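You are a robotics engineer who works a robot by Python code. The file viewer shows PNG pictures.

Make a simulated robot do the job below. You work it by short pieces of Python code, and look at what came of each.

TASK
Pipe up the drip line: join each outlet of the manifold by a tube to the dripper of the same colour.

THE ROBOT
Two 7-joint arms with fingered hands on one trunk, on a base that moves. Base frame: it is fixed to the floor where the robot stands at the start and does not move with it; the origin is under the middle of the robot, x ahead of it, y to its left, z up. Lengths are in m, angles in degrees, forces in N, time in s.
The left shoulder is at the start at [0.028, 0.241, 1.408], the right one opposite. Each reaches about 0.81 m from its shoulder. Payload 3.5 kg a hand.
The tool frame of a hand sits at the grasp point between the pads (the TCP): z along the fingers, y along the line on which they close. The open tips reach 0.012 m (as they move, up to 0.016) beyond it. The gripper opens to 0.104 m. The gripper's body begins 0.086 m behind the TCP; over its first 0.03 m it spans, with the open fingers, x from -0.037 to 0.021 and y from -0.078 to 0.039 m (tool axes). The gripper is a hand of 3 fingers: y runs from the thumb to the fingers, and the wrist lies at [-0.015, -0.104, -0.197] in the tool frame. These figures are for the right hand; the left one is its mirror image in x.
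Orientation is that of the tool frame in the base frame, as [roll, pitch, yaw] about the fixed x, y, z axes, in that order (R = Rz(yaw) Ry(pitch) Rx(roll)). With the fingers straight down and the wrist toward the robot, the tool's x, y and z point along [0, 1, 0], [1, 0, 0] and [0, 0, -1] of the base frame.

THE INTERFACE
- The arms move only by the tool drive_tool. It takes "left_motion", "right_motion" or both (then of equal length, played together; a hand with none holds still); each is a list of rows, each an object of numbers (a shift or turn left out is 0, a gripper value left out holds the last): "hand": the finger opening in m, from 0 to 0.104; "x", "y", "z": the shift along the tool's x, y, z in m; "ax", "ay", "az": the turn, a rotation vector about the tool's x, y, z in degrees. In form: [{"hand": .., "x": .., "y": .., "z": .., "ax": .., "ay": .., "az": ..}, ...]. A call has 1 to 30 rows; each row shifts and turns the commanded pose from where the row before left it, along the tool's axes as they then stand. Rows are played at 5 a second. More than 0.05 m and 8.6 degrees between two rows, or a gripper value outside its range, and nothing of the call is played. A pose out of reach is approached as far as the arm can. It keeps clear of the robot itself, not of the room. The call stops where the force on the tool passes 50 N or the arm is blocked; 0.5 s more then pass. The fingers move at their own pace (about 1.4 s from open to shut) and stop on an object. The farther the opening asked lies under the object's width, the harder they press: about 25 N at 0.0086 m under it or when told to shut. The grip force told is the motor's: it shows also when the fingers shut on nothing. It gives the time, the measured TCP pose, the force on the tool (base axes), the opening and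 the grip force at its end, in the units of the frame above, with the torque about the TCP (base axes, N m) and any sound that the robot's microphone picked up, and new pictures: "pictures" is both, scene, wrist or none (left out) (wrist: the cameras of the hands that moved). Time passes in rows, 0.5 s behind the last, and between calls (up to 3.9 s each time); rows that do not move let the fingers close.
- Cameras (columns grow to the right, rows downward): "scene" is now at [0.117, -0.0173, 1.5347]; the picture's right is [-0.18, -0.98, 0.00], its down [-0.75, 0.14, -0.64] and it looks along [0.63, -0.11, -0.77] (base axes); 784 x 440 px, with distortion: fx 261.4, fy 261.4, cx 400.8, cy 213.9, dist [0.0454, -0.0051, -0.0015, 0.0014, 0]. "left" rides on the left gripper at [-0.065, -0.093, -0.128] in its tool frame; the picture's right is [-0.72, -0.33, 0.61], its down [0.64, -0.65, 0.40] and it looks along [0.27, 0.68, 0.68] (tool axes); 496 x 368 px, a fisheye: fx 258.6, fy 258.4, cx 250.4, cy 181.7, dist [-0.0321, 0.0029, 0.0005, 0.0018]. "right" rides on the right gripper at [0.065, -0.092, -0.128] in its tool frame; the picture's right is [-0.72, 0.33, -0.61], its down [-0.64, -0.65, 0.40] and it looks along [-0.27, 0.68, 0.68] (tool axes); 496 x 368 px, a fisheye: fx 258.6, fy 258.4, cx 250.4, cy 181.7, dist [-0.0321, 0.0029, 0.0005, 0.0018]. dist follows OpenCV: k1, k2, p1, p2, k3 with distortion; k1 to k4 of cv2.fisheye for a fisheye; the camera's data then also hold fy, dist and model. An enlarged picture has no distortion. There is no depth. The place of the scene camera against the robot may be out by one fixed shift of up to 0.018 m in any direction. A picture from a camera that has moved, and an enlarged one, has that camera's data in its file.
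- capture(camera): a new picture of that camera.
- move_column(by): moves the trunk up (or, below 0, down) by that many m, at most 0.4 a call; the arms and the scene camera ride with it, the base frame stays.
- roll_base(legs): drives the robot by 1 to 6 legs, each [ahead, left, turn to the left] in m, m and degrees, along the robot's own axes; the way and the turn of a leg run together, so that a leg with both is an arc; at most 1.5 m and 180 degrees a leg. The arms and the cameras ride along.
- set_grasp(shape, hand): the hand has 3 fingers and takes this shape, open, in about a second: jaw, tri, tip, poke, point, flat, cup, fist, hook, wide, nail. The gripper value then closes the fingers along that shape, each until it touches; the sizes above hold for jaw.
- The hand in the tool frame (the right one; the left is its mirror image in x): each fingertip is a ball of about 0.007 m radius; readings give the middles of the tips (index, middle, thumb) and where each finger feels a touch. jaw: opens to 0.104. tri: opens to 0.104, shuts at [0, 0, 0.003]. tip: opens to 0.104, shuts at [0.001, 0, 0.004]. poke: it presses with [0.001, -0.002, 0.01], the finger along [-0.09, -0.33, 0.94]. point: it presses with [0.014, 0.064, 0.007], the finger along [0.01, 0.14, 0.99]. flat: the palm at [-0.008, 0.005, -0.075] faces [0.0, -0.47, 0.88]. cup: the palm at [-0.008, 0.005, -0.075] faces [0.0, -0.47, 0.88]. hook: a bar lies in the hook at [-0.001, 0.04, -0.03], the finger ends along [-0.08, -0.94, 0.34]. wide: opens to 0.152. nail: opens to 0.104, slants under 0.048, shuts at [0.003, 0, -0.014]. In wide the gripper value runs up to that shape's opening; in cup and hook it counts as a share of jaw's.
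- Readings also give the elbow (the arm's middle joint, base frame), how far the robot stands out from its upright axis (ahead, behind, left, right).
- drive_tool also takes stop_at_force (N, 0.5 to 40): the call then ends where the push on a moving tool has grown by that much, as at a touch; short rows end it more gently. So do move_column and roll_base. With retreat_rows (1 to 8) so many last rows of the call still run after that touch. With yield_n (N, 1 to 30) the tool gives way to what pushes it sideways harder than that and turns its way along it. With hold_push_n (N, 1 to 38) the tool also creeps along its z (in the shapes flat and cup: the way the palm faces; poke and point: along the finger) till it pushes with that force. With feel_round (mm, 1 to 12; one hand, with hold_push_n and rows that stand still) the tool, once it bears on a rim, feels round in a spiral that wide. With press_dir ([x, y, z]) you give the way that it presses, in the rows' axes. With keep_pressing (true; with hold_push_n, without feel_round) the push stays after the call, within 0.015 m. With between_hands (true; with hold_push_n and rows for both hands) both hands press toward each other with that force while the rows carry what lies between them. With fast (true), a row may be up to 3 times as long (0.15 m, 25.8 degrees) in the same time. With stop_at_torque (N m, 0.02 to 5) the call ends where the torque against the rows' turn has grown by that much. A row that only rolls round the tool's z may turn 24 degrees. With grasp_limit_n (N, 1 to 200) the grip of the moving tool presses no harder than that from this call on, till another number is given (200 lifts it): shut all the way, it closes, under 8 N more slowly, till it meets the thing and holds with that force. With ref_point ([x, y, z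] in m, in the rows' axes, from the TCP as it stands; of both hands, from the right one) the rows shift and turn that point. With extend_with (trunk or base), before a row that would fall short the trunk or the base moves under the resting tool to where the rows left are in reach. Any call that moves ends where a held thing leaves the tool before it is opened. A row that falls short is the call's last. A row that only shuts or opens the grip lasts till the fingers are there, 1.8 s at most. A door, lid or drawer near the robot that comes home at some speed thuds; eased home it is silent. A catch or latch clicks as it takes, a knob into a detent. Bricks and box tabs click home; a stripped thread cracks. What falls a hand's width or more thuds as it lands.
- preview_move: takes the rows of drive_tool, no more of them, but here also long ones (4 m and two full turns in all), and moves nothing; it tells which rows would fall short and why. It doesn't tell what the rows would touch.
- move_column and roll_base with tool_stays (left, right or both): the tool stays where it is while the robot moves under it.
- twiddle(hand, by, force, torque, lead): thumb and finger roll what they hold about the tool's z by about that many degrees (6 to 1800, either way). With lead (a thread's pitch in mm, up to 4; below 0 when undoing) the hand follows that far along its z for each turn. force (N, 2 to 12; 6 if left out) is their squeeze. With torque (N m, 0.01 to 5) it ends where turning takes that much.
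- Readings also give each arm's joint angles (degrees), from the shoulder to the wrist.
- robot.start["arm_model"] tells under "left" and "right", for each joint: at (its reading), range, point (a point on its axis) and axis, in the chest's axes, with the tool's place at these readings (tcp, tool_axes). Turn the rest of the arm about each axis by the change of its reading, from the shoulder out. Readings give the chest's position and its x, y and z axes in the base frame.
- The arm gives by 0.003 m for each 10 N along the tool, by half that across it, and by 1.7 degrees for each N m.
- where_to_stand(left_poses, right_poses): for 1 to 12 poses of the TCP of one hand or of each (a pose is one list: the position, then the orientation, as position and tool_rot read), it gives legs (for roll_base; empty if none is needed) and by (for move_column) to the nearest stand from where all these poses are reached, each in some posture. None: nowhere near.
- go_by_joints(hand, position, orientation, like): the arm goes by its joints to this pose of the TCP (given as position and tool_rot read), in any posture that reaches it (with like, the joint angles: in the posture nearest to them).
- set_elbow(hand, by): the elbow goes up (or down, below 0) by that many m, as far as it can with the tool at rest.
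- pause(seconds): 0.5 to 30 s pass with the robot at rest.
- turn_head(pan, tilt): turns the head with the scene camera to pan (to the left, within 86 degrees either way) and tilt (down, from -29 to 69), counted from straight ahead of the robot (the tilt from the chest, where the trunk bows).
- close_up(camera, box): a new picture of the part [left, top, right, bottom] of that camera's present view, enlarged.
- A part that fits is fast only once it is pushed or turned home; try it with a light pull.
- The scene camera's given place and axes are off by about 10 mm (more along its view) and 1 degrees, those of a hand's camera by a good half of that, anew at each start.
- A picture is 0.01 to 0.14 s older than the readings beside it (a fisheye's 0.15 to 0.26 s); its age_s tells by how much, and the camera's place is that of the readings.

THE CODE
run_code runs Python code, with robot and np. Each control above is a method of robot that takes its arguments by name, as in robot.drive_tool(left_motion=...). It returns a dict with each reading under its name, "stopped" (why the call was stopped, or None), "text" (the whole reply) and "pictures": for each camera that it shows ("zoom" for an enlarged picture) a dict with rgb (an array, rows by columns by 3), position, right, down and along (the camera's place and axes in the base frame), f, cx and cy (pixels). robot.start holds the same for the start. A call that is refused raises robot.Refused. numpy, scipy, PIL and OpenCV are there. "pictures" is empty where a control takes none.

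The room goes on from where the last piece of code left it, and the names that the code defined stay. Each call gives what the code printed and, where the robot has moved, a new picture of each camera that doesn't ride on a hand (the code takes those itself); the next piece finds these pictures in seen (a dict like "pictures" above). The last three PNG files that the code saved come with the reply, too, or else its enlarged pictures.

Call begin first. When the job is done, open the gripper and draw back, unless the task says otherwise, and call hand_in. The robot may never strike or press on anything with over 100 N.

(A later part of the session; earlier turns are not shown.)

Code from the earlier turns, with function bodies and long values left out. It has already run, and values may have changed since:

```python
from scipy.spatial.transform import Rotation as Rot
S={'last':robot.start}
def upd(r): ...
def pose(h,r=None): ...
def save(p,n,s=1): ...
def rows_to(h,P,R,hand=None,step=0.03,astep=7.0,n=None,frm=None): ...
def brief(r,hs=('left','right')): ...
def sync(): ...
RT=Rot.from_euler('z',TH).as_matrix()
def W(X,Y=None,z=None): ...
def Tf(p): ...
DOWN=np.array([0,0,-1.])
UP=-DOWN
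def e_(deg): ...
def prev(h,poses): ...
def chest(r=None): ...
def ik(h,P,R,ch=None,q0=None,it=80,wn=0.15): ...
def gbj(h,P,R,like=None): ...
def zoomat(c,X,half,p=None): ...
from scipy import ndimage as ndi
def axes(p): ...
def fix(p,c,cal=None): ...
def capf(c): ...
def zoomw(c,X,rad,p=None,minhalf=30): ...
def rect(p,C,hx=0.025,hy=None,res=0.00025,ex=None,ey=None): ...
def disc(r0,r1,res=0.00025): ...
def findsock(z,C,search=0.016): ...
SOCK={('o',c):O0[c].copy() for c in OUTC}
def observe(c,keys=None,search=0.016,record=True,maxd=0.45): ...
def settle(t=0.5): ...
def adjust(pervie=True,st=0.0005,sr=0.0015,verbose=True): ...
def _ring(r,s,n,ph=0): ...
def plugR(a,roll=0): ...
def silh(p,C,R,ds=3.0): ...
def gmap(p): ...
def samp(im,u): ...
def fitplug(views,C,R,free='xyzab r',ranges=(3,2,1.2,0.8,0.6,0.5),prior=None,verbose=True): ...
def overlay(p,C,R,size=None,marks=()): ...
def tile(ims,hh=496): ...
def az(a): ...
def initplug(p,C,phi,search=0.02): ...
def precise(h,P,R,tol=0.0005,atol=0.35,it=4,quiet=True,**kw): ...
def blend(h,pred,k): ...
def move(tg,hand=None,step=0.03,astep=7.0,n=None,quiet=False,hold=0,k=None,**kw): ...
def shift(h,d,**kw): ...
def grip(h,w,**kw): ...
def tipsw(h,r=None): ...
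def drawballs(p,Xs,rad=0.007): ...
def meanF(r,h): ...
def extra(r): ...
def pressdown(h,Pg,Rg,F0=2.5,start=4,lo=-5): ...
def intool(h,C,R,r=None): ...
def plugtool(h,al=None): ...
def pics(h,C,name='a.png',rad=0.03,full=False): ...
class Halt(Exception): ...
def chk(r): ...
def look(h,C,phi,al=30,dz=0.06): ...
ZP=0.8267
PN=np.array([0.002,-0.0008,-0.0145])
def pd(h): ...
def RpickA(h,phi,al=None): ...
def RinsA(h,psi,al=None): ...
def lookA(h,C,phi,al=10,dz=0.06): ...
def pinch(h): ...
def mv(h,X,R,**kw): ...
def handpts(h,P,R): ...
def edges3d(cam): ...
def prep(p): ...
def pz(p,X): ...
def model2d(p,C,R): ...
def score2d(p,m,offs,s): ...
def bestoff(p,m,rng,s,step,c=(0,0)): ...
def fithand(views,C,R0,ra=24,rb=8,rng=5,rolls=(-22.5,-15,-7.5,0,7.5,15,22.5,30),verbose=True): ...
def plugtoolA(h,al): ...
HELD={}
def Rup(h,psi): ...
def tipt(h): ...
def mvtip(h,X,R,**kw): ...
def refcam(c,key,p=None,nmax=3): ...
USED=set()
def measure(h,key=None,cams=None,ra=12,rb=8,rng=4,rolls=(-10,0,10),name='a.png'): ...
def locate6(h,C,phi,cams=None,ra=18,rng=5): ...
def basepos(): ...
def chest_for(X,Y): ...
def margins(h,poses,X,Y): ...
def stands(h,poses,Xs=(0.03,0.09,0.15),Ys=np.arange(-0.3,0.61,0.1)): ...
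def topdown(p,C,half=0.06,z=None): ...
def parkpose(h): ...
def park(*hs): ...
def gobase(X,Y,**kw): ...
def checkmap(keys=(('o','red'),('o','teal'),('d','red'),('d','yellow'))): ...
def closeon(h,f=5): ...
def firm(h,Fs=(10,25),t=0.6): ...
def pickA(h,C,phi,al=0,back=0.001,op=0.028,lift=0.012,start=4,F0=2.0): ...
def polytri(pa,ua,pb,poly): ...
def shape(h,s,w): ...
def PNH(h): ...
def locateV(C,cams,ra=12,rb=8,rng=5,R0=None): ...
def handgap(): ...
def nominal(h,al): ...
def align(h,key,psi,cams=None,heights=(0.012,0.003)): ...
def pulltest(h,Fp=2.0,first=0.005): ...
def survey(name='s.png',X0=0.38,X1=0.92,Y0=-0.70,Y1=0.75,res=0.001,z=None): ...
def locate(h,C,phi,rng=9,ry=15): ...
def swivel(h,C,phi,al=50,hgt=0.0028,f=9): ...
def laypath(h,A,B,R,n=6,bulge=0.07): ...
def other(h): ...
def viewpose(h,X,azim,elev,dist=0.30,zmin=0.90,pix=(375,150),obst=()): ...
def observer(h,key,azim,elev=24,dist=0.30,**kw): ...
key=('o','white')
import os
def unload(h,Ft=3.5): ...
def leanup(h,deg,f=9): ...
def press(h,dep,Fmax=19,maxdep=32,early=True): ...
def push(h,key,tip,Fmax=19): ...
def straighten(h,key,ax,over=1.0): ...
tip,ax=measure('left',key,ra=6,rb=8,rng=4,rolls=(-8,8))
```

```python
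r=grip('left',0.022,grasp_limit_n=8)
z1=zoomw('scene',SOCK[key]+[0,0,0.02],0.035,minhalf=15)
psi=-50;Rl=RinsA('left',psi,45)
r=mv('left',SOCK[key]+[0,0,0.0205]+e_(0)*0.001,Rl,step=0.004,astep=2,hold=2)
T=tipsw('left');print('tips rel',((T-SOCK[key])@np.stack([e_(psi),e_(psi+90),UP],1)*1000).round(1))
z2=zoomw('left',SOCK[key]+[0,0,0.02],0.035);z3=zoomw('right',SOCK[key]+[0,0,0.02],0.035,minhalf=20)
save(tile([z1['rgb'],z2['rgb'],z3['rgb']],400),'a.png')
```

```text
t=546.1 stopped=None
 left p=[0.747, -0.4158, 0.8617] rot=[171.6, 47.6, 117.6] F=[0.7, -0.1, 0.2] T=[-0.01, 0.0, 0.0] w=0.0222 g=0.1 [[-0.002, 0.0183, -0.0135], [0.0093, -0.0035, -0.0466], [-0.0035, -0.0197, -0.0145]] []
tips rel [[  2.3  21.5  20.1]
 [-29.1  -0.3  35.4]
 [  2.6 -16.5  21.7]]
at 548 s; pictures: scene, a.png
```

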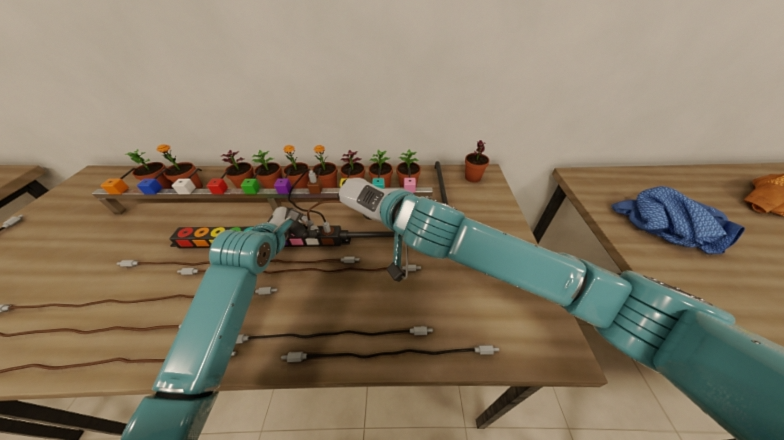

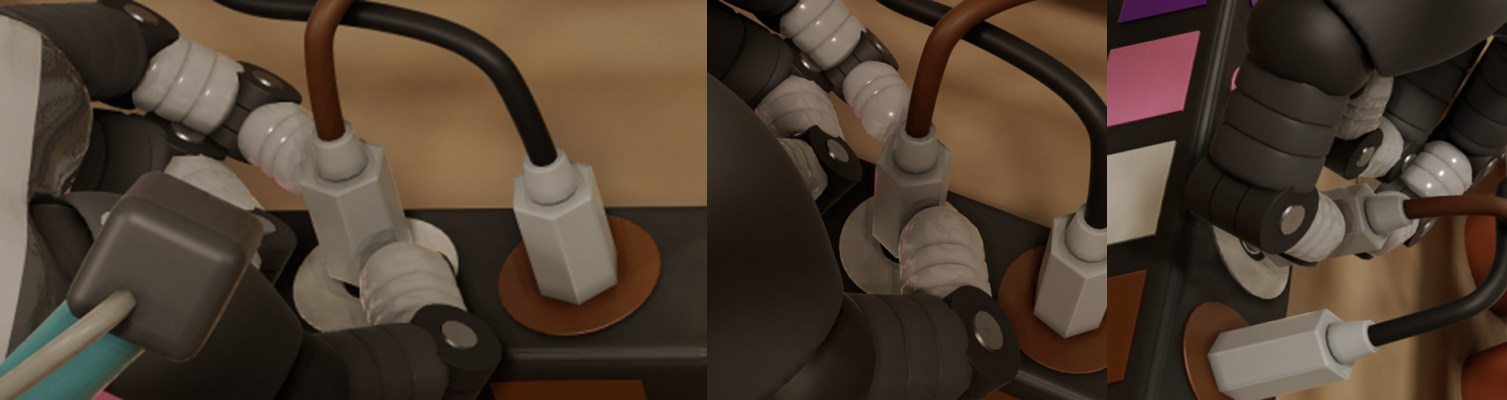

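```python
chk(shift('left',-e_(psi)*0.001-e_(psi+90)*0.001,quiet=True,k=0))
closeon('left',8);r=firm('left',(25,));print(meanF(r,'left')@RT)
snap=press('left',6,early=False,Fmax=24);print(S['last'].get('left_touch'))
HELD['left']=(PNH('left')+plugtoolA('left',45)[:,0]*0.002,plugtoolA('left',45)@Rot.from_euler('x',30,degrees=True).as_matrix())
tip,ax=measure('left',key,ra=6,rb=8,rng=5,rolls=(-20,0,20))
```

```text
closed 0.0092 8.0 [-0.17 -0.08  0.19] [[-0.004, 0.0107, -0.0138], [0.0092, -0.0037, -0.0533], [-0.0031, -0.0136, -0.0146]] [[-0.0006, 0.0052, -0.0114], None, [-0.0013, -0.008, -0.0115]]
  firm 25 0.007 24.7 [[-0.0001, 0.0054, -0.0089], None, [0.0, -0.0092, -0.0093]]
[-0.522  0.2    0.65 ]
8:3.8(-2,0) 10:6.6(-1,1) 12:8.2(-1,0) 13:9.0(-1,-0) 14:10.9(0,1) 16:12.6(-1,2) 18:8.5(1,0) SNAP grip 25.3
[[-0.0002, 0.0052, -0.0092], None, [-0.0007, -0.0089, -0.0099]]
  left ref None None
  right ref None None
  scene ref None None
handfit [-0.3 -6.7 -3.6] scores [23. 31. 26.] alts [(77, [2.0, -1.0, -0.0]), (73, [4.0, 8.0, -16.0]), (72, [2.0, -2.0, -16.0])] ray miss mm [1.  1.1 0. ]
  in tool [ -0.6  -2.7 -11.3] alpha 41.7 tilt deg [-5.7 -1.4] tip-socket mm [ -2.7  -1.6 -11.5]
at 556 s; pictures: scene, a.png
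```

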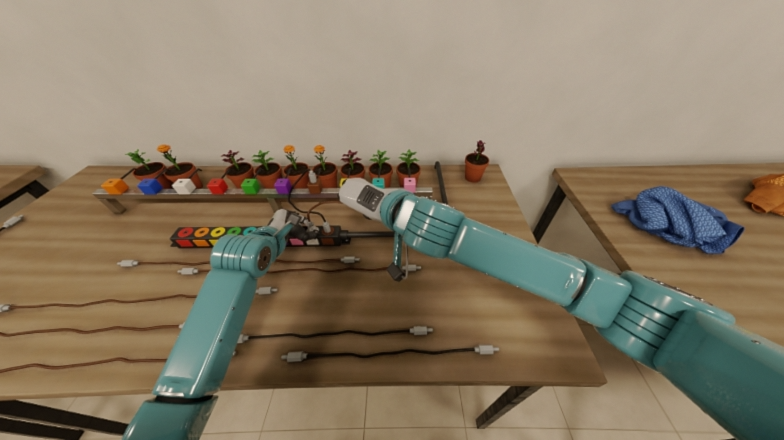

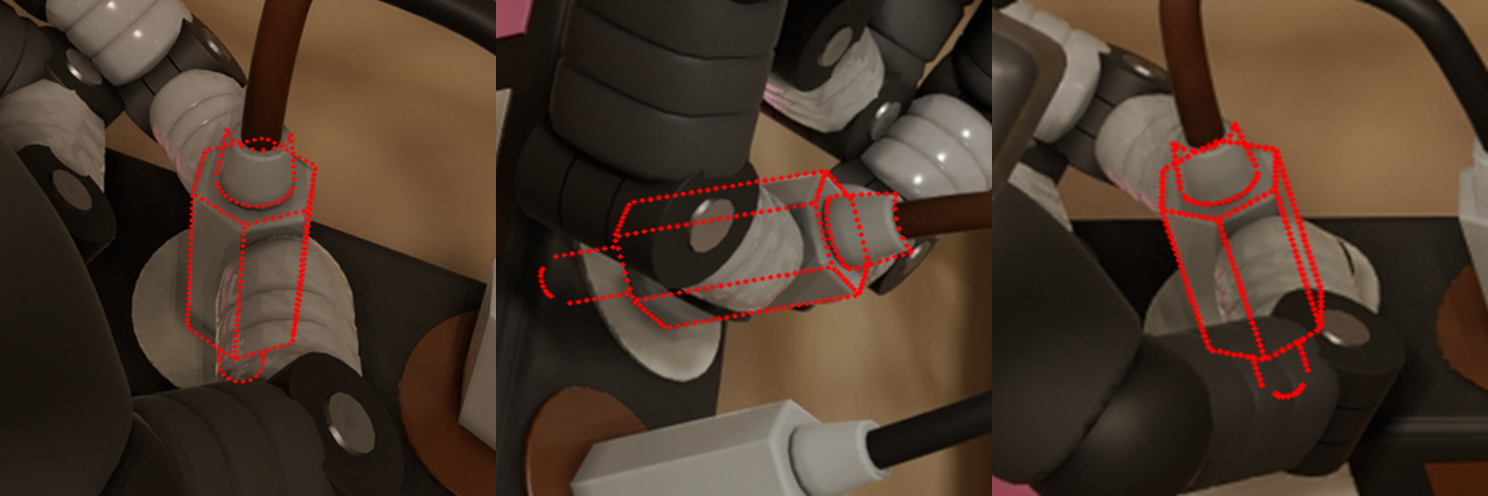

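```python
def release(h,key,op=0.026,back=0.035):
    ok=pulltest(h)
    if not ok: raise Halt('pull test failed')
    USED.add(key);upd(robot.drive_tool(**{h+'_motion':[{'hand':op}]},grasp_limit_n=5))
    zt=S['cmd'][h][1][:,2];d=-zt+UP*0.25
    chk(shift(h,d*back,step=0.009,quiet=True,stop_at_force=3));chk(shift(h,-zt*0.05+UP*0.06,step=0.02,quiet=True,stop_at_force=3))
release('left',key)
chk(shift('right',[0,0,0.08],quiet=True));park('left','right')
gobase(0.10,-0.03)
def pickA(h,C,phi,al=45,back=0.002,op=0.028,lift=0.012,start=3,F0=2.2):
    Rg=RpickA(h,phi,al);Pg=C-e_(phi)*back-Rg@PNH(h)
    chk(move({h:(Pg+[0,0,0.045],Rg)},hand={h:op},quiet=True,grasp_limit_n=5));chk(move({h:(Pg+[0,0,0.012],Rg)},step=0.01,quiet=True,stop_at_force=4))
    r=pressdown(h,Pg,Rg,start=start,F0=F0);tc=r.get(h+'_touch') or [None]*3
    if tc[1] is not None or (tipsw(h)[[0,2],2]-ZP).mean()>0.0038: pics(h,C);raise Halt('tips too high')
    closeon(h)
    r=chk(shift(h,[0,0,lift],step=0.006,hold=1,quiet=True));r=firm(h,(10,25),t=0.4)
    if r[h+'_gripper_width']<0.004: raise Halt('no plug')
    HELD[h]=(PNH(h)+[0,0,0.005 if al>20 else 0.001],plugtoolA(h,min(al,33))@Rot.from_euler('x',25,degrees=True).as_matrix());return r
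C,phi=lookA('left',W(0.666,0.302,ZP),90,dz=0.07);ov=S['ov']
r=pickA('left',C,phi,45);print(r['left_joint angles'])
save(tile([ov,zoomw('left',pinch('left'),0.03)['rgb']],360),'a.png')
```

```text
pull [5.3, 2.2, 0.1, 0.4, -1.2, -2.4] True
base (array([ 0.1026, -0.0261]), 0.1999999999999993) None []
plug [0.6663 0.3005] az 89.3 quality 0.52
pressed at 0.7 [-0.57  0.52  3.44] [[-0.0067, 0.0171, -0.0069], None, [-0.0069, -0.0173, -0.0079]] [1.4 2.9]
closed 0.0125 5.8 [ 0.74 -0.26  4.43] [[-0.0032, 0.0123, -0.0128], [0.0096, -0.0045, -0.0468], [-0.0018, -0.0166, -0.0145]] [[-0.0056, 0.0065, -0.0086], None, [-0.004, -0.0085, -0.0127]]
  firm 10 0.0102 4.1 [[-0.0028, 0.0067, -0.0117], None, [-0.004, -0.0092, -0.0121]]
  firm 25 0.0087 11.3 [[-0.0012, 0.0062, -0.0102], None, [-0.0003, -0.0085, -0.0085]]
[41.3, 29.6, -48.9, 88.2, -11.3, -84.9, 24.6]
at 591 s; pictures: scene, a.png
```

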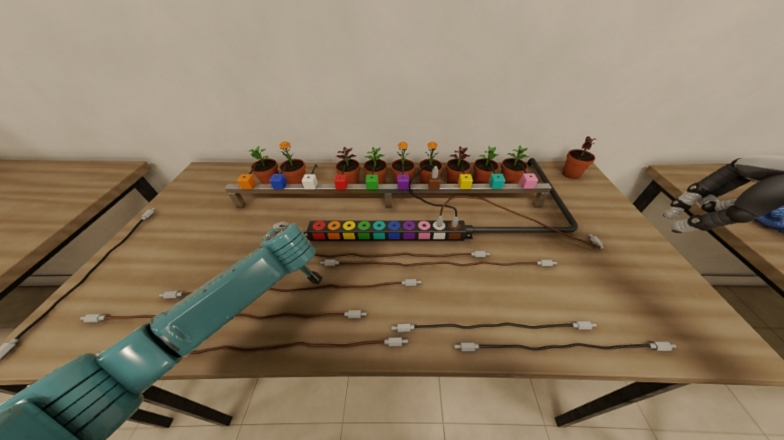

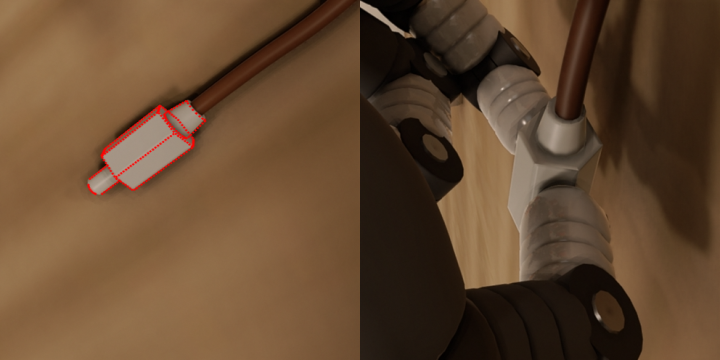

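```python
def gstat(h): r=S['last'];print(h,'grip',r[h+'_gripper_width'],r[h+'_grasp_force'],r.get(h+'_touch'),r[h+'_joint angles'])
def liftlay(h,key,Xlay,base1,base2,psi=-60):
    X=pinch(h);mv(h,X+RT@np.array([-0.02,-0.03,0.09]),S['cmd'][h][1],step=0.02)
    Rc=Rup(h,-75);mv(h,np.r_[pinch(h)[:2],1.0]+RT@np.array([0,-0.04,0]),Rc,astep=6);gstat(h)
    b,_=basepos();mv(h,W(0.60,b[1]+0.13,1.15),Rc,step=0.025);mv(h,W(0.60,b[1]+0.02,1.31),Rc,step=0.025,hold=2);gstat(h)
    upd(robot.turn_head(pan=0,tilt=25));measure(h,None,[h,'scene'],ra=12,rolls=(-15,0,15),name='b.png');upd(robot.turn_head(pan=0,tilt=45))
    gobase(*base1);Rc=Rup(h,-70)
    mv(h,Xlay,Rc,step=0.015,hold=4)
    B=SOCK[key]+RT@np.array([-0.03,0.02,0.085]);r=laypath(h,Xlay,B,Rc,bulge=0.06);gstat(h)
    mv(h,B,Rup(h,psi),astep=5)
    if base2: gobase(*base2,tool_stays=h)
key=('o','pink');psi=-55
liftlay('left',key,W(0.55,-0.50,1.30),(0.10,-0.40),(0.11,-0.28),psi)
save(zoomw('scene',W(0.62,-0.33,0.85),0.2),'a.png')
```

```text
left grip 0.0082 11.5 [[-0.0014, 0.0049, -0.0104], None, [-0.0012, -0.0092, -0.0091]] [22.2, 19.7, 12.8, 108.0, 56.4, -72.4, 36.0]
left grip 0.0082 11.4 [[-0.0037, 0.0068, -0.0128], None, [-0.0023, -0.0079, -0.0091]] [82.8, 13.2, -28.9, 115.6, 45.9, -101.3, 99.0]
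handfit [13.7 -1.7 17.5] scores [53. 40.] alts [(92, [14.0, -2.0, 17.0]), (92, [14.0, -2.0, 17.0]), (78, [13.0, -3.0, -36.0])] ray miss mm [0.4 0.4]
  in tool [ -4.9  -2.1 -11.3] alpha 19.8 tilt deg [ 0.7 13.9]
base (array([ 0.1006, -0.3988]), 0.2999999999999998) None ['left_touch: [[-0.0024, 0.0057, -0.0119], -, [-0.0017, -0.0078, -0.0104]]']
left grip 0.0081 10.7 [[-0.0031, 0.0066, -0.0118], None, [-0.0029, -0.0083, -0.0121]] [32.3, 56.1, -32.1, 78.7, 124.2, -25.3, 12.1]
base (array([ 0.1138, -0.285 ]), -0.10000000000000053) None ['left_touch: [[-0.0026, 0.006, -0.0116], -, [-0.0032, -0.008, -0.0121]]']
at 625 s; pictures: scene, b.png, a.png
```

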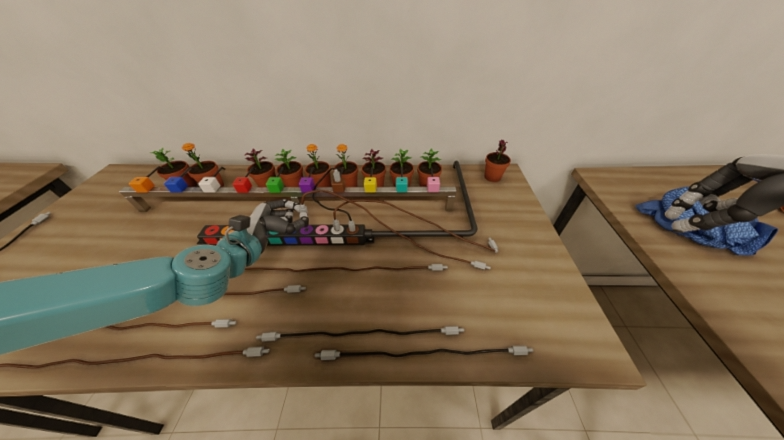

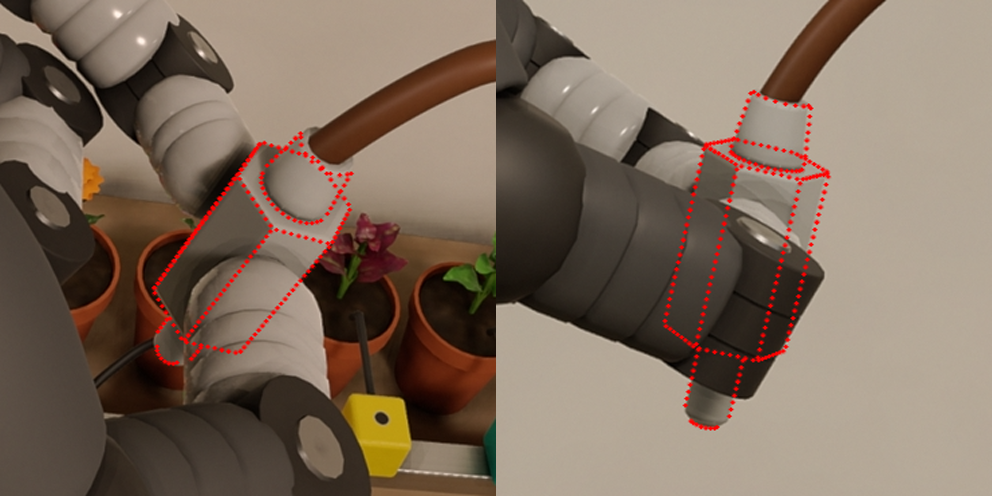

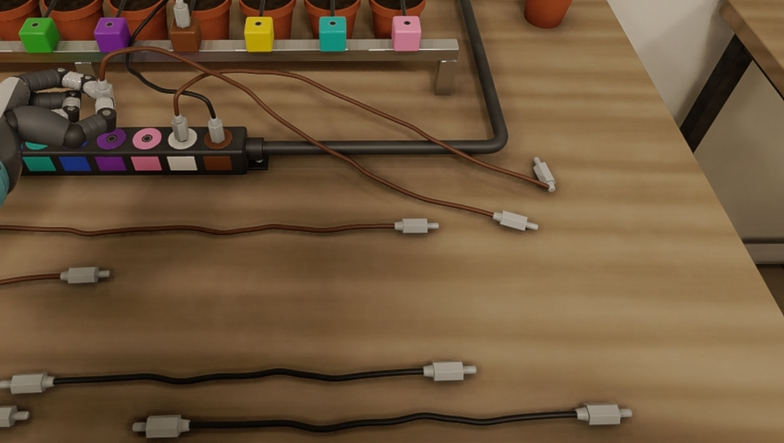

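```python
def regrasp(h,key,psi,al=45,hz=0.0205):
    unload(h,3.0);upd(robot.drive_tool(**{h+'_motion':[{'hand':0.022}]},grasp_limit_n=8))
    Rl=RinsA(h,psi,al);X=SOCK[key]+[0,0,hz]+S.get('bias',0)
    mv(h,X,Rl,step=0.004,astep=3,hold=1,k=0)
    closeon(h,8);r=firm(h,(25,),t=0.4)
    if r[h+'_gripper_width']<0.004: raise Halt('regrasp missed')
    HELD[h]=(PNH(h)+plugtoolA(h,al)[:,0]*0.002,plugtoolA(h,al)@Rot.from_euler('x',30,degrees=True).as_matrix())
def seat(h,key,psi,cams=None):
    r=mvtip(h,SOCK[key]+[0,0,0.03],Rup(h,psi),step=0.015,astep=5,hold=2,stop_at_force=5)
    measure(h,key,cams,ra=12,rolls=(-15,0,15))
    tip,ax=align(h,key,psi,cams);os.remove('c.png');off=tip-SOCK[key];al=np.degrees(np.arcsin(HELD[h][1][2,0]))
    if np.linalg.norm(off[:2])>0.003 or not(0<off[2]<0.007) or np.degrees(np.arccos(-ax[2]))>5: raise Halt('alignment doubtful')
    P,R=S['cmd'][h];S['bias']=np.r_[np.clip((P+R@tipt(h)-tip)[:2],-0.0015,0.0015),0]*0.5
    d=SOCK[key]-tip;chk(shift(h,[d[0],d[1],0],hold=2,quiet=True,k=0))
    if al>=28:
        if press(h,-off[2]*1000,Fmax=15): return True
    else:
        press(h,-off[2]*1000,Fmax=6.5,maxdep=11)
    tip,ax=measure(h,key,cams,ra=0,rb=0,rng=4,rolls=(0,),name='b.png');dep=-(tip-SOCK[key])[2]
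    if dep<0.004: raise Halt('barb not in')
    regrasp(h,key,psi,hz=0.012+0.0035+(0.012-min(dep,0.008)))
    return press(h,6,early=False,Fmax=20)
psi=-50
observer('right',key,-128)
snap=seat('left',key,psi);print(snap)
```

```text
view [ 0.7   -0.21   0.995] margin 41
observer joints [59.6, 18.7, -63.9, 97.3, 21.3, -34.7, -3.9]
  left ref None None
  right ref ('o', 'pink') [ 0.8 -0.7  0.1]
  scene ref None None
handfit [ 4.8 -8.  -7.9] scores [45. 70. 36.] alts [(151, [5.0, -8.0, -7.0]), (151, [5.0, -8.0, -7.0]), (125, [4.0, -8.0, 24.0])] ray miss mm [0.2 0.7 0.6]
  in tool [ -4.3  -2.4 -10.1] alpha 10.9 tilt deg [-7.8  4.8] tip-socket mm [-3.3 -0.2 30.5]
  left ref None None
  right ref None None
  scene ref None None
handfit [0.3 0.6 1.4] scores [43. 58. 35.] alts [(135, [0.0, 1.0, 1.0]), (135, [0.0, 1.0, 1.0]), (125, [1.0, 1.0, 1.0])] ray miss mm [0.6 0.3 0.7]
  in tool [ -5.1  -1.  -10. ] alpha 11.0 tilt deg [0.5 0.5] tip-socket mm [ 1.7  1.1 11. ]
  left ref None None
  right ref None None
  scene ref None None
handfit [-0.1  0.1 -1.5] scores [45. 63. 35.] alts [] ray miss mm [0.1 0.3 0.4]
  in tool [ -4.4  -3.  -10.4] alpha 11.2 tilt deg [0.6 0.4] tip-socket mm [-0.5 -0.3  3.7]
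-2:-0.4(0,0) 0:-0.0(0,0) 2:1.2(-1,-1) 4:2.1(-1,-0) 6:4.4(2,1) 8:6.5(0,0) 10:9.4(-0,1) grip 25.4
  left ref None None
  right ref None None
  scene ref None None
handfit [-0.6 -6.1 -4.8] scores [35. 47. 34.] alts [] ray miss mm [1.  0.5 0.5]
  in tool [ -5.5  -3.7 -10.2] alpha 8.3 tilt deg [-5.  -0.8] tip-socket mm [-2.1 -1.  -4.5]
unloaded [2.0377 0.4309 1.23  ] [[0.0002, 0.0056, -0.0093], [0.0181, 0.024, -0.029], [-0.0012, -0.0089, -0.0089]]
closed 0.0095 8.6 [ 0.06 -0.4  -0.09] [[-0.003, 0.011, -0.0143], [0.0093, -0.0042, -0.0531], [-0.0027, -0.014, -0.0146]] [[-0.0015, 0.0056, -0.0113], None, [-0.0008, -0.0079, -0.0112]]
  firm 25 0.0071 25.1 [[0.0002, 0.0051, -0.0093], None, [-0.0002, -0.0092, -0.0091]]
8:3.7(-1,1) 10:5.0(-1,1) 12:8.2(-2,1) 13:9.1(-2,0) 14:10.8(-3,1) 16:9.7(-1,1) 18:11.7(-1,0) 19:8.3(-1,1) SNAP grip 25.2
True
at 657 s; pictures: scene, a.png, b.png
```

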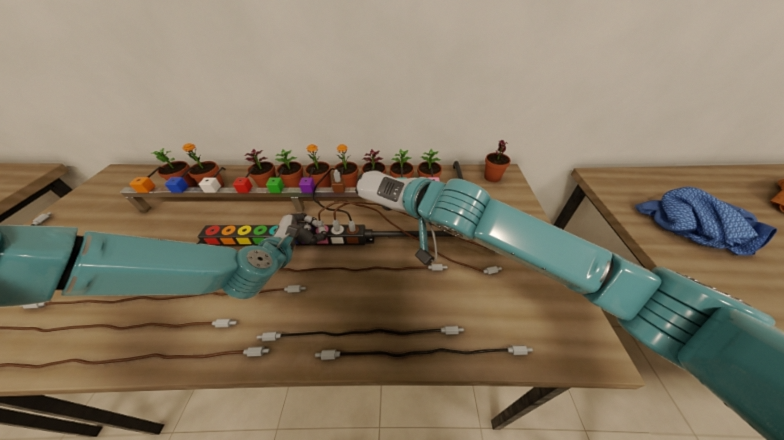

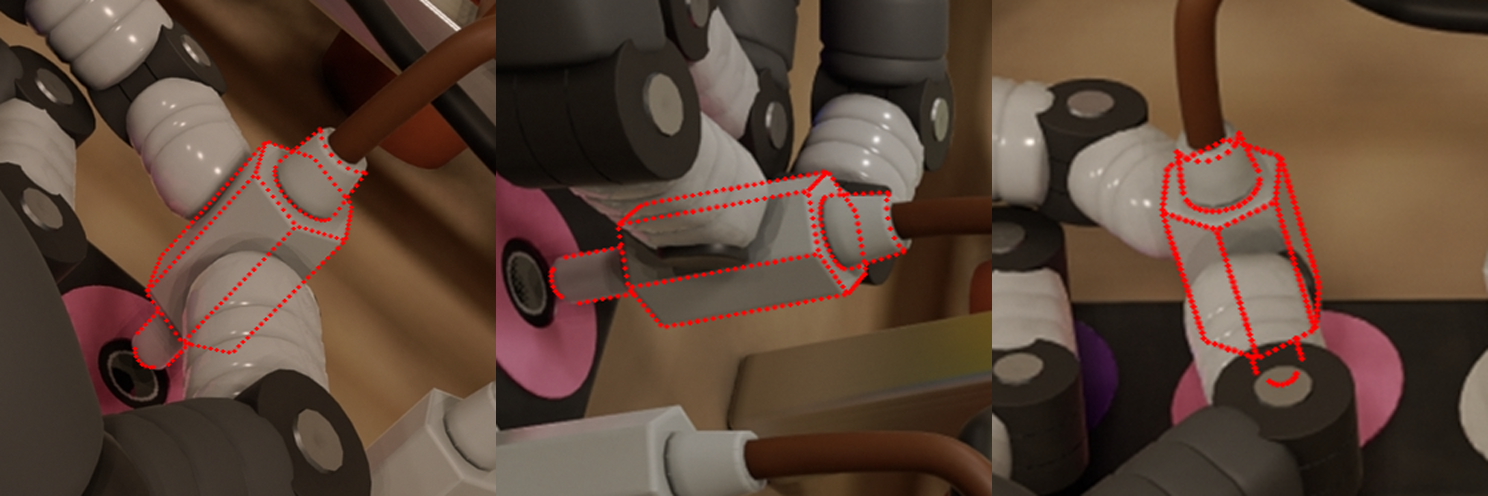

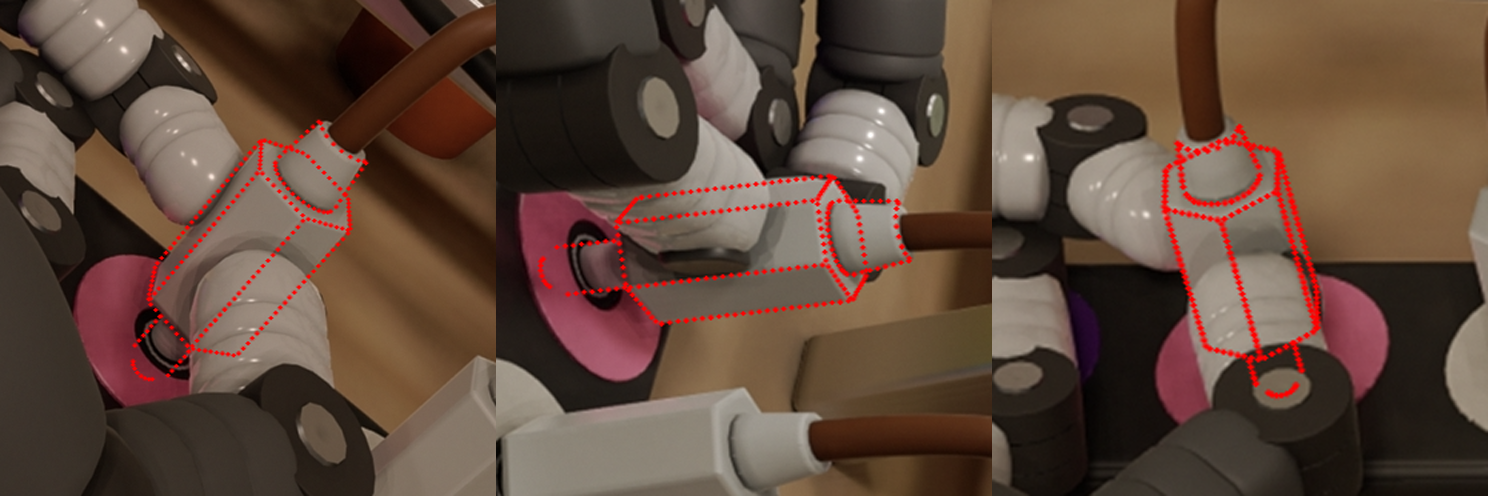

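```python
release('left',key)
chk(shift('right',[0,0,0.08],quiet=True));park('left','right')
gobase(0.13,-0.08);shape('right','nail',0.028)
def findplug(X,Y,phi,search=0.05):
    C=W(X,Y,ZP);zs=zoomw('scene',C,0.09,minhalf=25);im,G=rect(zs,C,0.08,res=0.0005);g=gmap({'rgb':im})>0.5
    lab,n=ndi.label(ndi.binary_opening(g,iterations=2));best=None
    for i in range(1,n+1):
        m=lab==i
        if 250<m.sum()*0.25<1300:
            c=G[m].mean(0);d=np.linalg.norm(c[:2]-C[:2])
            if d<search and(best is None or d<best[0]): best=(d,c,m)
    _,c,m=best;w,v=np.linalg.eigh(np.cov(G[m][:,:2].T));a=np.r_[v[:,1],0];a=a if a@e_(phi)>0 else -a
    c,phi=locate('scene',c,az(a),ry=30);S['top']=im;return c,phi
C,phi=findplug(0.63,-0.44,-100)
C,phi=lookA('right',C,phi,dz=0.08);print(S['last']['right_joint angles'])
Rg=RpickA('right',phi,45);print(margins('right',[(C-Rg@PN,Rg)],*basepos()[0]))
save(tile([S['top'],S['ov']],360),'a.png')
```

```text
pull [3.2, 0.7, -0.1, -0.4, -1.5, -1.7, -2.4] True
t=672.4 stopped=None
 left p=[0.721, -0.3381, 0.9308] rot=[-179.4, 56.3, 123.9] F=[0.5, -0.1, 0.6] T=[-0.01, 0.0, -0.04] w=0.0264 g=0.1 err [ 13.5 -20.4 -53.2] ['left hand out of reach, approached as far as the arm can: row 3 (row 3: joint 3, 5 at its end (1 is at the shoulder); short by 0.021 m and 1.0 degrees)']
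t=674.4 stopped=None
 left p=[0.7132, -0.3286, 0.9359] rot=[178.7, 55.2, 120.9] F=[0.0, 0.2, -0.4] T=[0.0, -0.02, 0.03] w=0.0264 g=0.1
 right p=[0.6836, -0.5588, 1.075] rot=[144.9, 27.4, 133.7] F=[-0.7, -0.5, 0.3] T=[0.01, 0.02, -0.01] w=0.0070 g=0.0 err [ 132.7 -141.2 -134.1] [177.2 384.9   5. ] ['left hand out of reach, approached as far as the arm can: row 2 (row 2: joint 3, 5 at its end (1 is at the shoulder); short by 0.015 m and 3.0 degrees)']
base (array([ 0.1298, -0.0793]), 0.1999999999999993) None []
plug [ 0.6225 -0.4754] az -78.1 quality 0.54
plug [ 0.6222 -0.4773] az -78.2 quality 0.60
[41.2, 70.0, -39.7, 102.2, 54.4, -55.7, 15.2]
[np.float64(35.767873927165155)]
at 683 s; pictures: scene, a.png
```

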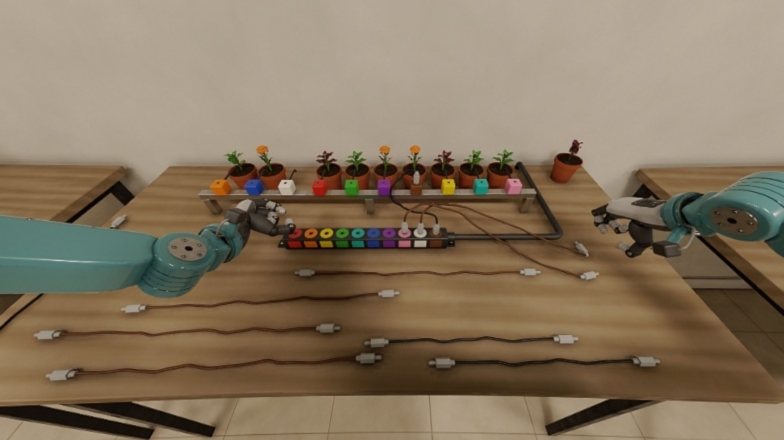

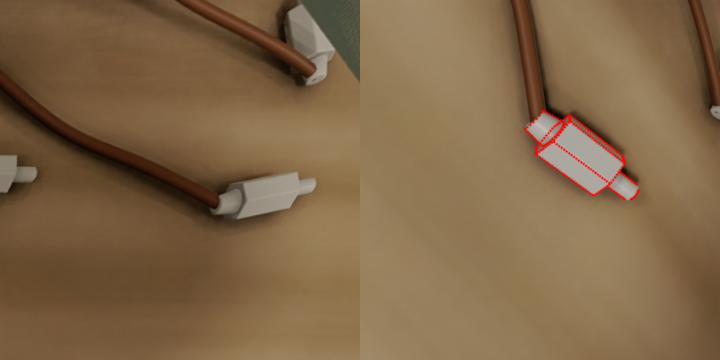

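```python
def chk(r):
    if r['stopped']: raise Halt(r['stopped'])
    if 'out of reach' in r['text'] or 'cut short' in r['text']: raise Halt('fell short: '+str(extra(r)))
    return r
print(S['last']['left_joint angles'],Tf(S['last']['left_elbow']),Tf(pose('left')[0]))
P,R=S['cmd']['left']
for d in ([0,0,0.08],[-0.05,0,0.08],[0,-0.05,0.1]):
    print(d,prev('left',[(P+RT@np.array(d),R)]).split('\n')[0][:150])
print(ik('left',P,R,q0=[35,45,-35,100,40,-50,20.]))
```

```text
[114.1, 51.8, -147.8, 112.1, 163.6, 42.5, 15.2] [0.3927 0.3945 1.2368] [0.7069 0.1736 0.9362]
[0, 0, 0.08] left hand would fall short: row 1 (row 1: joint 3, 5 at its end (1 is at the shoulder); short by 0.072 m and 1.0 degrees; another posture of the arm r
[-0.05, 0, 0.08] left hand would fall short: row 1 (row 1: joint 3, 5 at its end (1 is at the shoulder); short by 0.084 m and 1.0 degrees; another posture of the arm r
[0, -0.05, 0.1] left hand would fall short: row 1 (row 1: joint 3, 5 at its end (1 is at the shoulder); short by 0.102 m and 1.0 degrees; another posture of the arm r
(array([ 15.8481,  28.1958,  -6.37  , 112.1038,  23.3705, -51.6175,  75.3171]), np.float64(2.3770379896714856e-16), np.float64(31.896189227357027), array([0.3215, 0.0507, 0.9414]))
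at 683 s; pictures: scene
```

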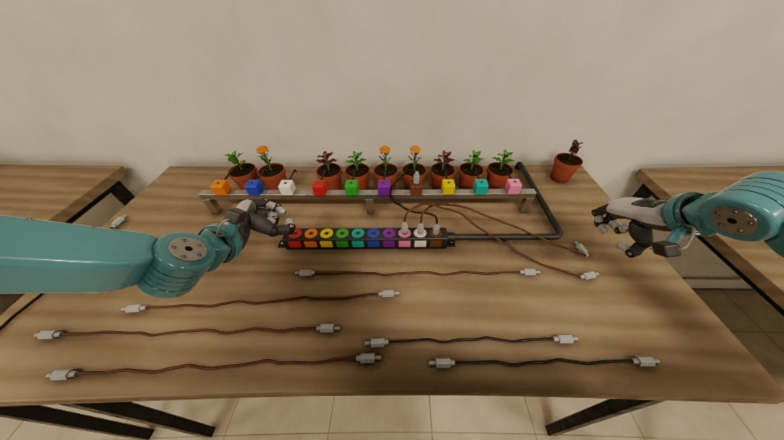

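```python
r=upd(robot.set_elbow(hand='left',by=-0.2));sync();print(r['left_joint angles'],Tf(r['left_elbow']),extra(r))
P,R=S['cmd']['left'];print(prev('left',[(P+RT@np.array([-0.03,0.02,0.1]),R),parkpose('left')]).split('\n')[0][:250])
```

```text
[114.1, 51.8, -147.8, 112.1, 163.6, 42.5, 15.2] [0.3927 0.3945 1.2368] ['left hand out of reach, approached as far as the arm can: row 1']
left hand would fall short: row 1, 2 (row 1: joint 3, 5 at its end (1 is at the shoulder); short by 0.096 m and 1.0 degrees; another posture of the arm reaches the last pose; with extend_with the robot looks for a place from which the rows are in rea
at 684 s; pictures: scene
```

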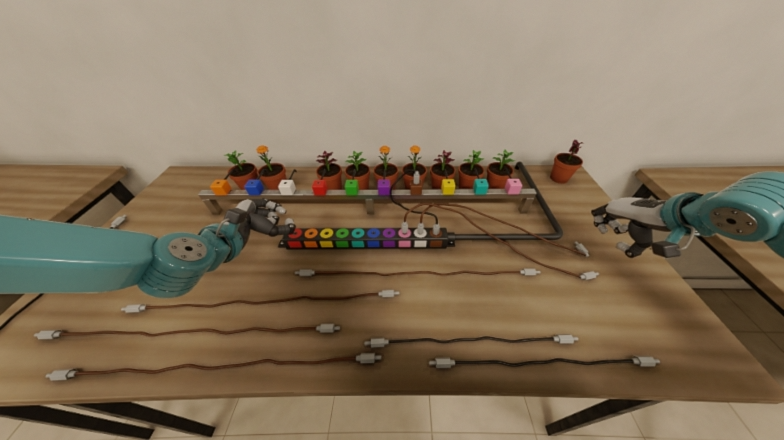

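```python
ZC=S['last']['chest position'][2]
r=upd(robot.move_column(by=0.2,stop_at_force=10));sync();print(brief(r),extra(r))
assert pose('left')[0][2]>1.08
b,_=basepos();P=W(b[0]+0.43,b[1]+0.38,1.27);R=parkpose('left')[1]
q=ik('left',P,R,q0=[30,45,-20,90,0,-40,0])[0]
r=gbj('left',P,R,q);sync()
chk(move({'right':(W(b[0]+0.43,b[1]-0.38,1.27),parkpose('right')[1])},quiet=True))
r=upd(robot.move_column(by=float(ZC-r['chest position'][2]),stop_at_force=10));sync();print(brief(r),r['chest position'],r['left_joint angles'],r['right_joint angles'])
```

```text
t=696.6 stopped=None
 left p=[0.7501, -0.1245, 1.1364] rot=[178.8, 55.2, 120.9] F=[-0.1, -0.3, 0.1] T=[0.01, 0.01, 0.01] w=0.0264 g=0.0
 right p=[0.6303, -0.7893, 1.1073] rot=[179.9, 9.8, 96.3] F=[1.0, 0.4, -0.2] T=[0.01, -0.03, 0.0] w=0.0292 g=0.1 []
t=701.5 stopped=None
 left p=[0.6178, 0.017, 1.2701] rot=[179.7, 24.9, 104.3] F=[0.7, -0.2, -0.5] T=[-0.03, 0.01, 0.0] w=0.0264 g=0.1 [2.2, 79.0, 14.6, 121.6, 73.1, -67.7, 58.8] [0.1861 0.4651 1.3501]
t=716.8 stopped=None
 left p=[0.6165, 0.0167, 1.0697] rot=[179.7, 24.9, 104.3] F=[-0.6, 0.2, 0.4] T=[-0.02, 0.01, 0.0] w=0.0264 g=0.1
 right p=[0.5446, -0.7401, 1.0678] rot=[-179.7, -24.7, 64.1] F=[-0.7, 0.5, 0.0] T=[-0.01, 0.03, 0.01] w=0.0292 g=0.0 [0.1953, -0.32, 1.2103] [3.2, 64.4, 28.7, 128.5, 69.1, -82.2, 53.8] [35.4, 110.6, -33.4, 127.1, 83.7, -35.9, 64.8]
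at 717 s; pictures: scene
```

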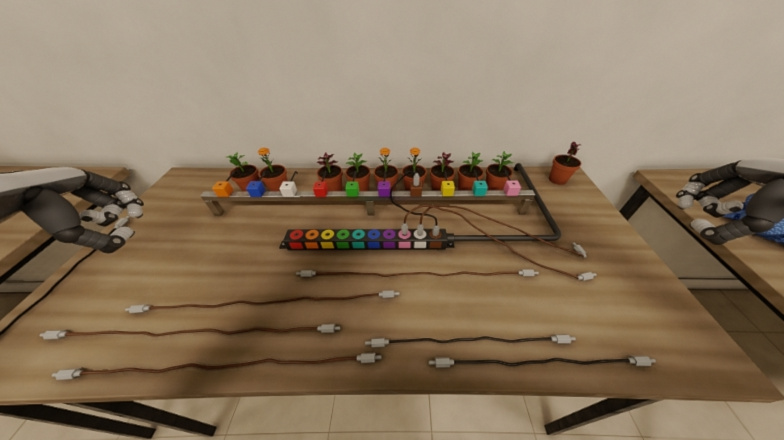

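```python
def elbowdown(h,zmax=1.15,zt=1.08):
    z=S['last'][h+'_elbow'][2]
    if z>zmax:
        r=upd(robot.set_elbow(hand=h,by=float(zt-z)));blend(h,S['cmd'][h],0.5);print('elbow',h,round(z,2),'->',r[h+'_elbow'][2],r[h+'_joint angles'])
def park(*hs):
    chk(move({h:parkpose(h) for h in hs},quiet=True))
    for h in hs: elbowdown(h,1.17,1.11)
elbowdown('right')
C,phi=lookA('right',C,phi,dz=0.08)
r=pickA('right',C,phi,45);gstat('right')
key=('d','pink');psi=50
X=pinch('right');mv('right',X+RT@np.array([0,0.03,0.08]),S['cmd']['right'][1],step=0.02)
mv('right',W(0.66,-0.40,1.03),Rup('right',70),astep=6);gstat('right')
mv('right',W(0.76,-0.36,1.08),Rup('right',psi));mvtip('right',SOCK[key]+[0,0,0.06],Rup('right',psi),step=0.02,stop_at_force=4);gstat('right');print(Tf(S['last']['right_elbow']))
save(zoomw('scene',W(0.78,-0.24,0.92),0.16),'a.png')
```

```text
elbow right 1.3 -> 1.1382 [164.2, 106.2, -139.9, 127.2, 73.7, -70.7, 56.3]
plug [ 0.6214 -0.4776] az -78.2 quality 0.60
pressed at 0.0 [-0.06 -0.26  2.97] [[0.0055, 0.017, -0.0073], None, [0.0065, -0.016, -0.008]] [1.9 2.3]
closed 0.0125 4.6 [0.97 0.01 4.55] [[0.0036, 0.0122, -0.0134], [-0.0093, -0.0038, -0.0471], [0.0018, -0.0144, -0.0147]] [[0.0065, 0.0078, -0.0078], None, [0.0036, -0.0092, -0.0137]]
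  firm 10 0.0097 4.3 [[0.0031, 0.0074, -0.0124], None, [0.0045, -0.0092, -0.0113]]
  firm 25 0.0087 11.3 [[0.0018, 0.0059, -0.0114], None, [0.002, -0.0089, -0.0108]]
right grip 0.0087 11.3 [[0.0018, 0.0059, -0.0114], None, [0.002, -0.0089, -0.0108]] [84.5, 58.4, -121.6, 108.7, 5.7, -71.1, 63.2]
right grip 0.0085 11.0 [[0.0017, 0.0065, -0.0129], None, [0.0033, -0.009, -0.0113]] [93.9, 83.2, -105.1, 108.9, 89.4, -8.8, 62.4]
right grip 0.008 10.6 [[0.0019, 0.0054, -0.0109], None, [0.0023, -0.0086, -0.0134]] [81.7, 50.8, -87.6, 80.0, 30.5, -25.1, 127.0]
[ 0.4001 -0.5317  1.1556]
at 744 s; pictures: scene, a.png
```

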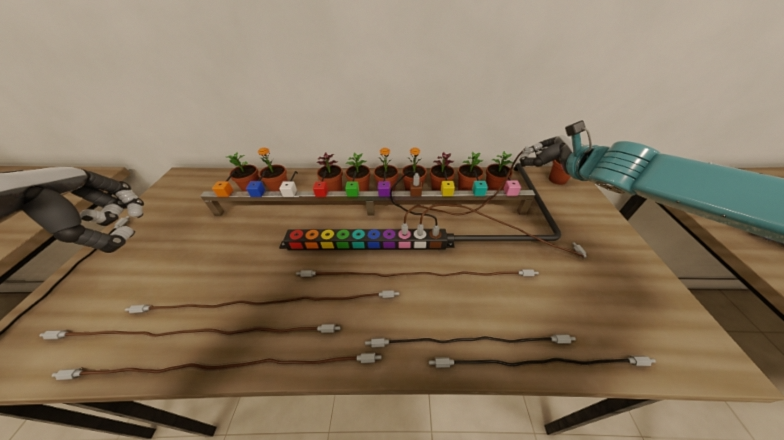

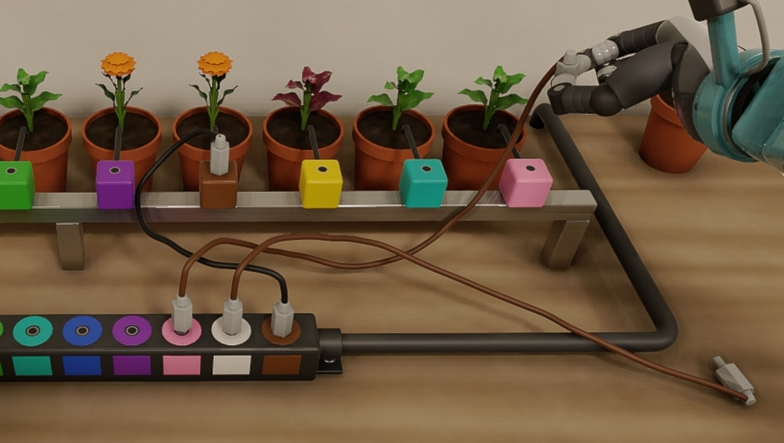

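```python
observer('left',key,125,elev=22)
measure('right',key,None,ra=24,rolls=(-15,0,15))
al=np.degrees(np.arcsin(HELD['right'][1][2,0]));assert 8<al<55
snap=seat('right',key,psi);print(snap)
```

```text
view [ 0.823 -0.21   1.058] margin 23
observer joints [80.3, 0.1, -70.4, 54.2, 62.1, -18.0, -29.6]
  left ref ('d', 'pink') [ 1.3  1.6 -1.7]
  right ref ('d', 'teal') [0.7 1.6 1. ]
  scene ref ('d', 'pink') [ 0. -0.  0.]
handfit [ -5.6   3.5 -20.8] scores [42. 58. 27.] alts [(100, [-6.0, 3.0, 20.0]), (99, [-1.0, 6.0, -17.0]), (96, [-5.0, 5.0, -1.0])] ray miss mm [0.9 1.2 1.4]
  referenced views 3 miss [0.16 0.14 0.28] shift [ 1.9  0.3 -1.2]
  in tool [  4.6  -3.2 -13.1] alpha 26.4 tilt deg [-3.4 -5.4] tip-socket mm [-1.4 -2.7 62. ]
  left ref ('d', 'teal') [ 1.2  2.3 -1.4]
  right ref ('d', 'teal') [ 0.4 -0.1  0.3]
  scene ref ('d', 'pink') [-0.  -0.1 -0. ]
handfit [0.3 0.7 0.5] scores [41. 48. 20.] alts [(108, [0.0, 1.0, 0.0]), (105, [0.0, 0.0, 17.0]), (94, [-1.0, 7.0, 2.0])] ray miss mm [0.3 0.5 0.4]
  referenced views 3 miss [0.32 0.35 0.57] shift [ 2.6 -0.8 -1.9]
  in tool [  5.8  -4.1 -13.1] alpha 26.7 tilt deg [ 0.6 -0.4] tip-socket mm [ 2.7 -0.2 28.5]
  left ref ('d', 'teal') [ 1.2  2.2 -1.3]
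  right ref ('d', 'teal') [0.1 0.4 0.3]
  scene ref ('d', 'teal') [0.1 0.1 0.1]
handfit [-0.4 -0.2 -0.7] scores [45. 45. 33.] alts [(123, [-0.0, -0.0, -0.0]), (110, [1.0, 1.0, 1.0]), (101, [-3.0, -3.0, 4.0])] ray miss mm [0.4 0.5 0.8]
  referenced views 3 miss [0.22 0.26 0.45] shift [ 2.3 -0.4 -1.8]
  in tool [  6.4  -5.9 -12.3] alpha 26.3 tilt deg [-0.4 -0.6] tip-socket mm [2.1 0.1 9.7]
  left ref ('d', 'teal') [ 1.1  2.1 -1.3]
  right ref ('d', 'teal') [0.2 0.6 0.5]
  scene ref ('d', 'teal') [ 0.  -0.   0.1]
handfit [ 0.8 -0.4  1.1] scores [36. 45. 33.] alts [] ray miss mm [0.8 1.  1.2]
  referenced views 3 miss [0.2  0.4  0.23] shift [ 2.1 -0.2 -1.6]
  in tool [  5.4  -2.9 -12.9] alpha 27.0 tilt deg [-0.   0.3] tip-socket mm [ 0.3 -0.2  3.3]
-1:0.1(0,0) 1:0.0(0,-0) 3:1.3(0,-0) 5:3.5(1,-0) 7:3.6(2,-1) 9:4.6(2,-1) 11:6.0(1,-1) 12:7.8(1,0) grip 25.0
  left ref ('d', 'teal') [ 1.2  2.2 -1.3]
  right ref ('d', 'teal') [0.3 0.6 0.7]
  scene ref ('d', 'teal') [0.1 0.1 0. ]
handfit [-1.9  0.1  5. ] scores [29. 41. 36.] alts [] ray miss mm [0.9 1.1 1. ]
  referenced views 3 miss [0.3  0.46 0.2 ] shift [ 2.3 -0.2 -1.7]
  in tool [  6.1  -3.5 -13.2] alpha 25.1 tilt deg [-1.8 -0.9] tip-socket mm [ 1.2 -0.8 -6.8]
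unloaded [ 0.6204 -0.7932  0.9   ] [[0.0028, 0.0055, -0.0126], None, [0.0032, -0.0091, -0.0124]]
closed 0.0089 8.0 [ 0.35 -0.47  0.19] [[0.0028, 0.0112, -0.0128], [-0.0079, -0.0041, -0.0555], [0.0029, -0.0138, -0.0156]] [[0.0007, 0.0059, -0.0111], None, [0.0039, -0.0095, -0.0129]]
  firm 25 0.0079 24.8 [[-0.0001, 0.006, -0.0089], None, [0.0013, -0.0085, -0.0109]]
8:2.3(3,-1) 10:4.8(2,-2) 12:6.6(2,-1) 13:7.3(0,-2) 14:9.5(1,-1) 16:11.5(-0,-1) 18:12.4(0,-0) 19:14.1(1,0) 20:15.6(1,-1) 22:17.3(-1,-1) 24:18.5(0,1) 25:20.5(-3,1) grip 24.8
False
at 778 s; pictures: scene, a.png, b.png
```

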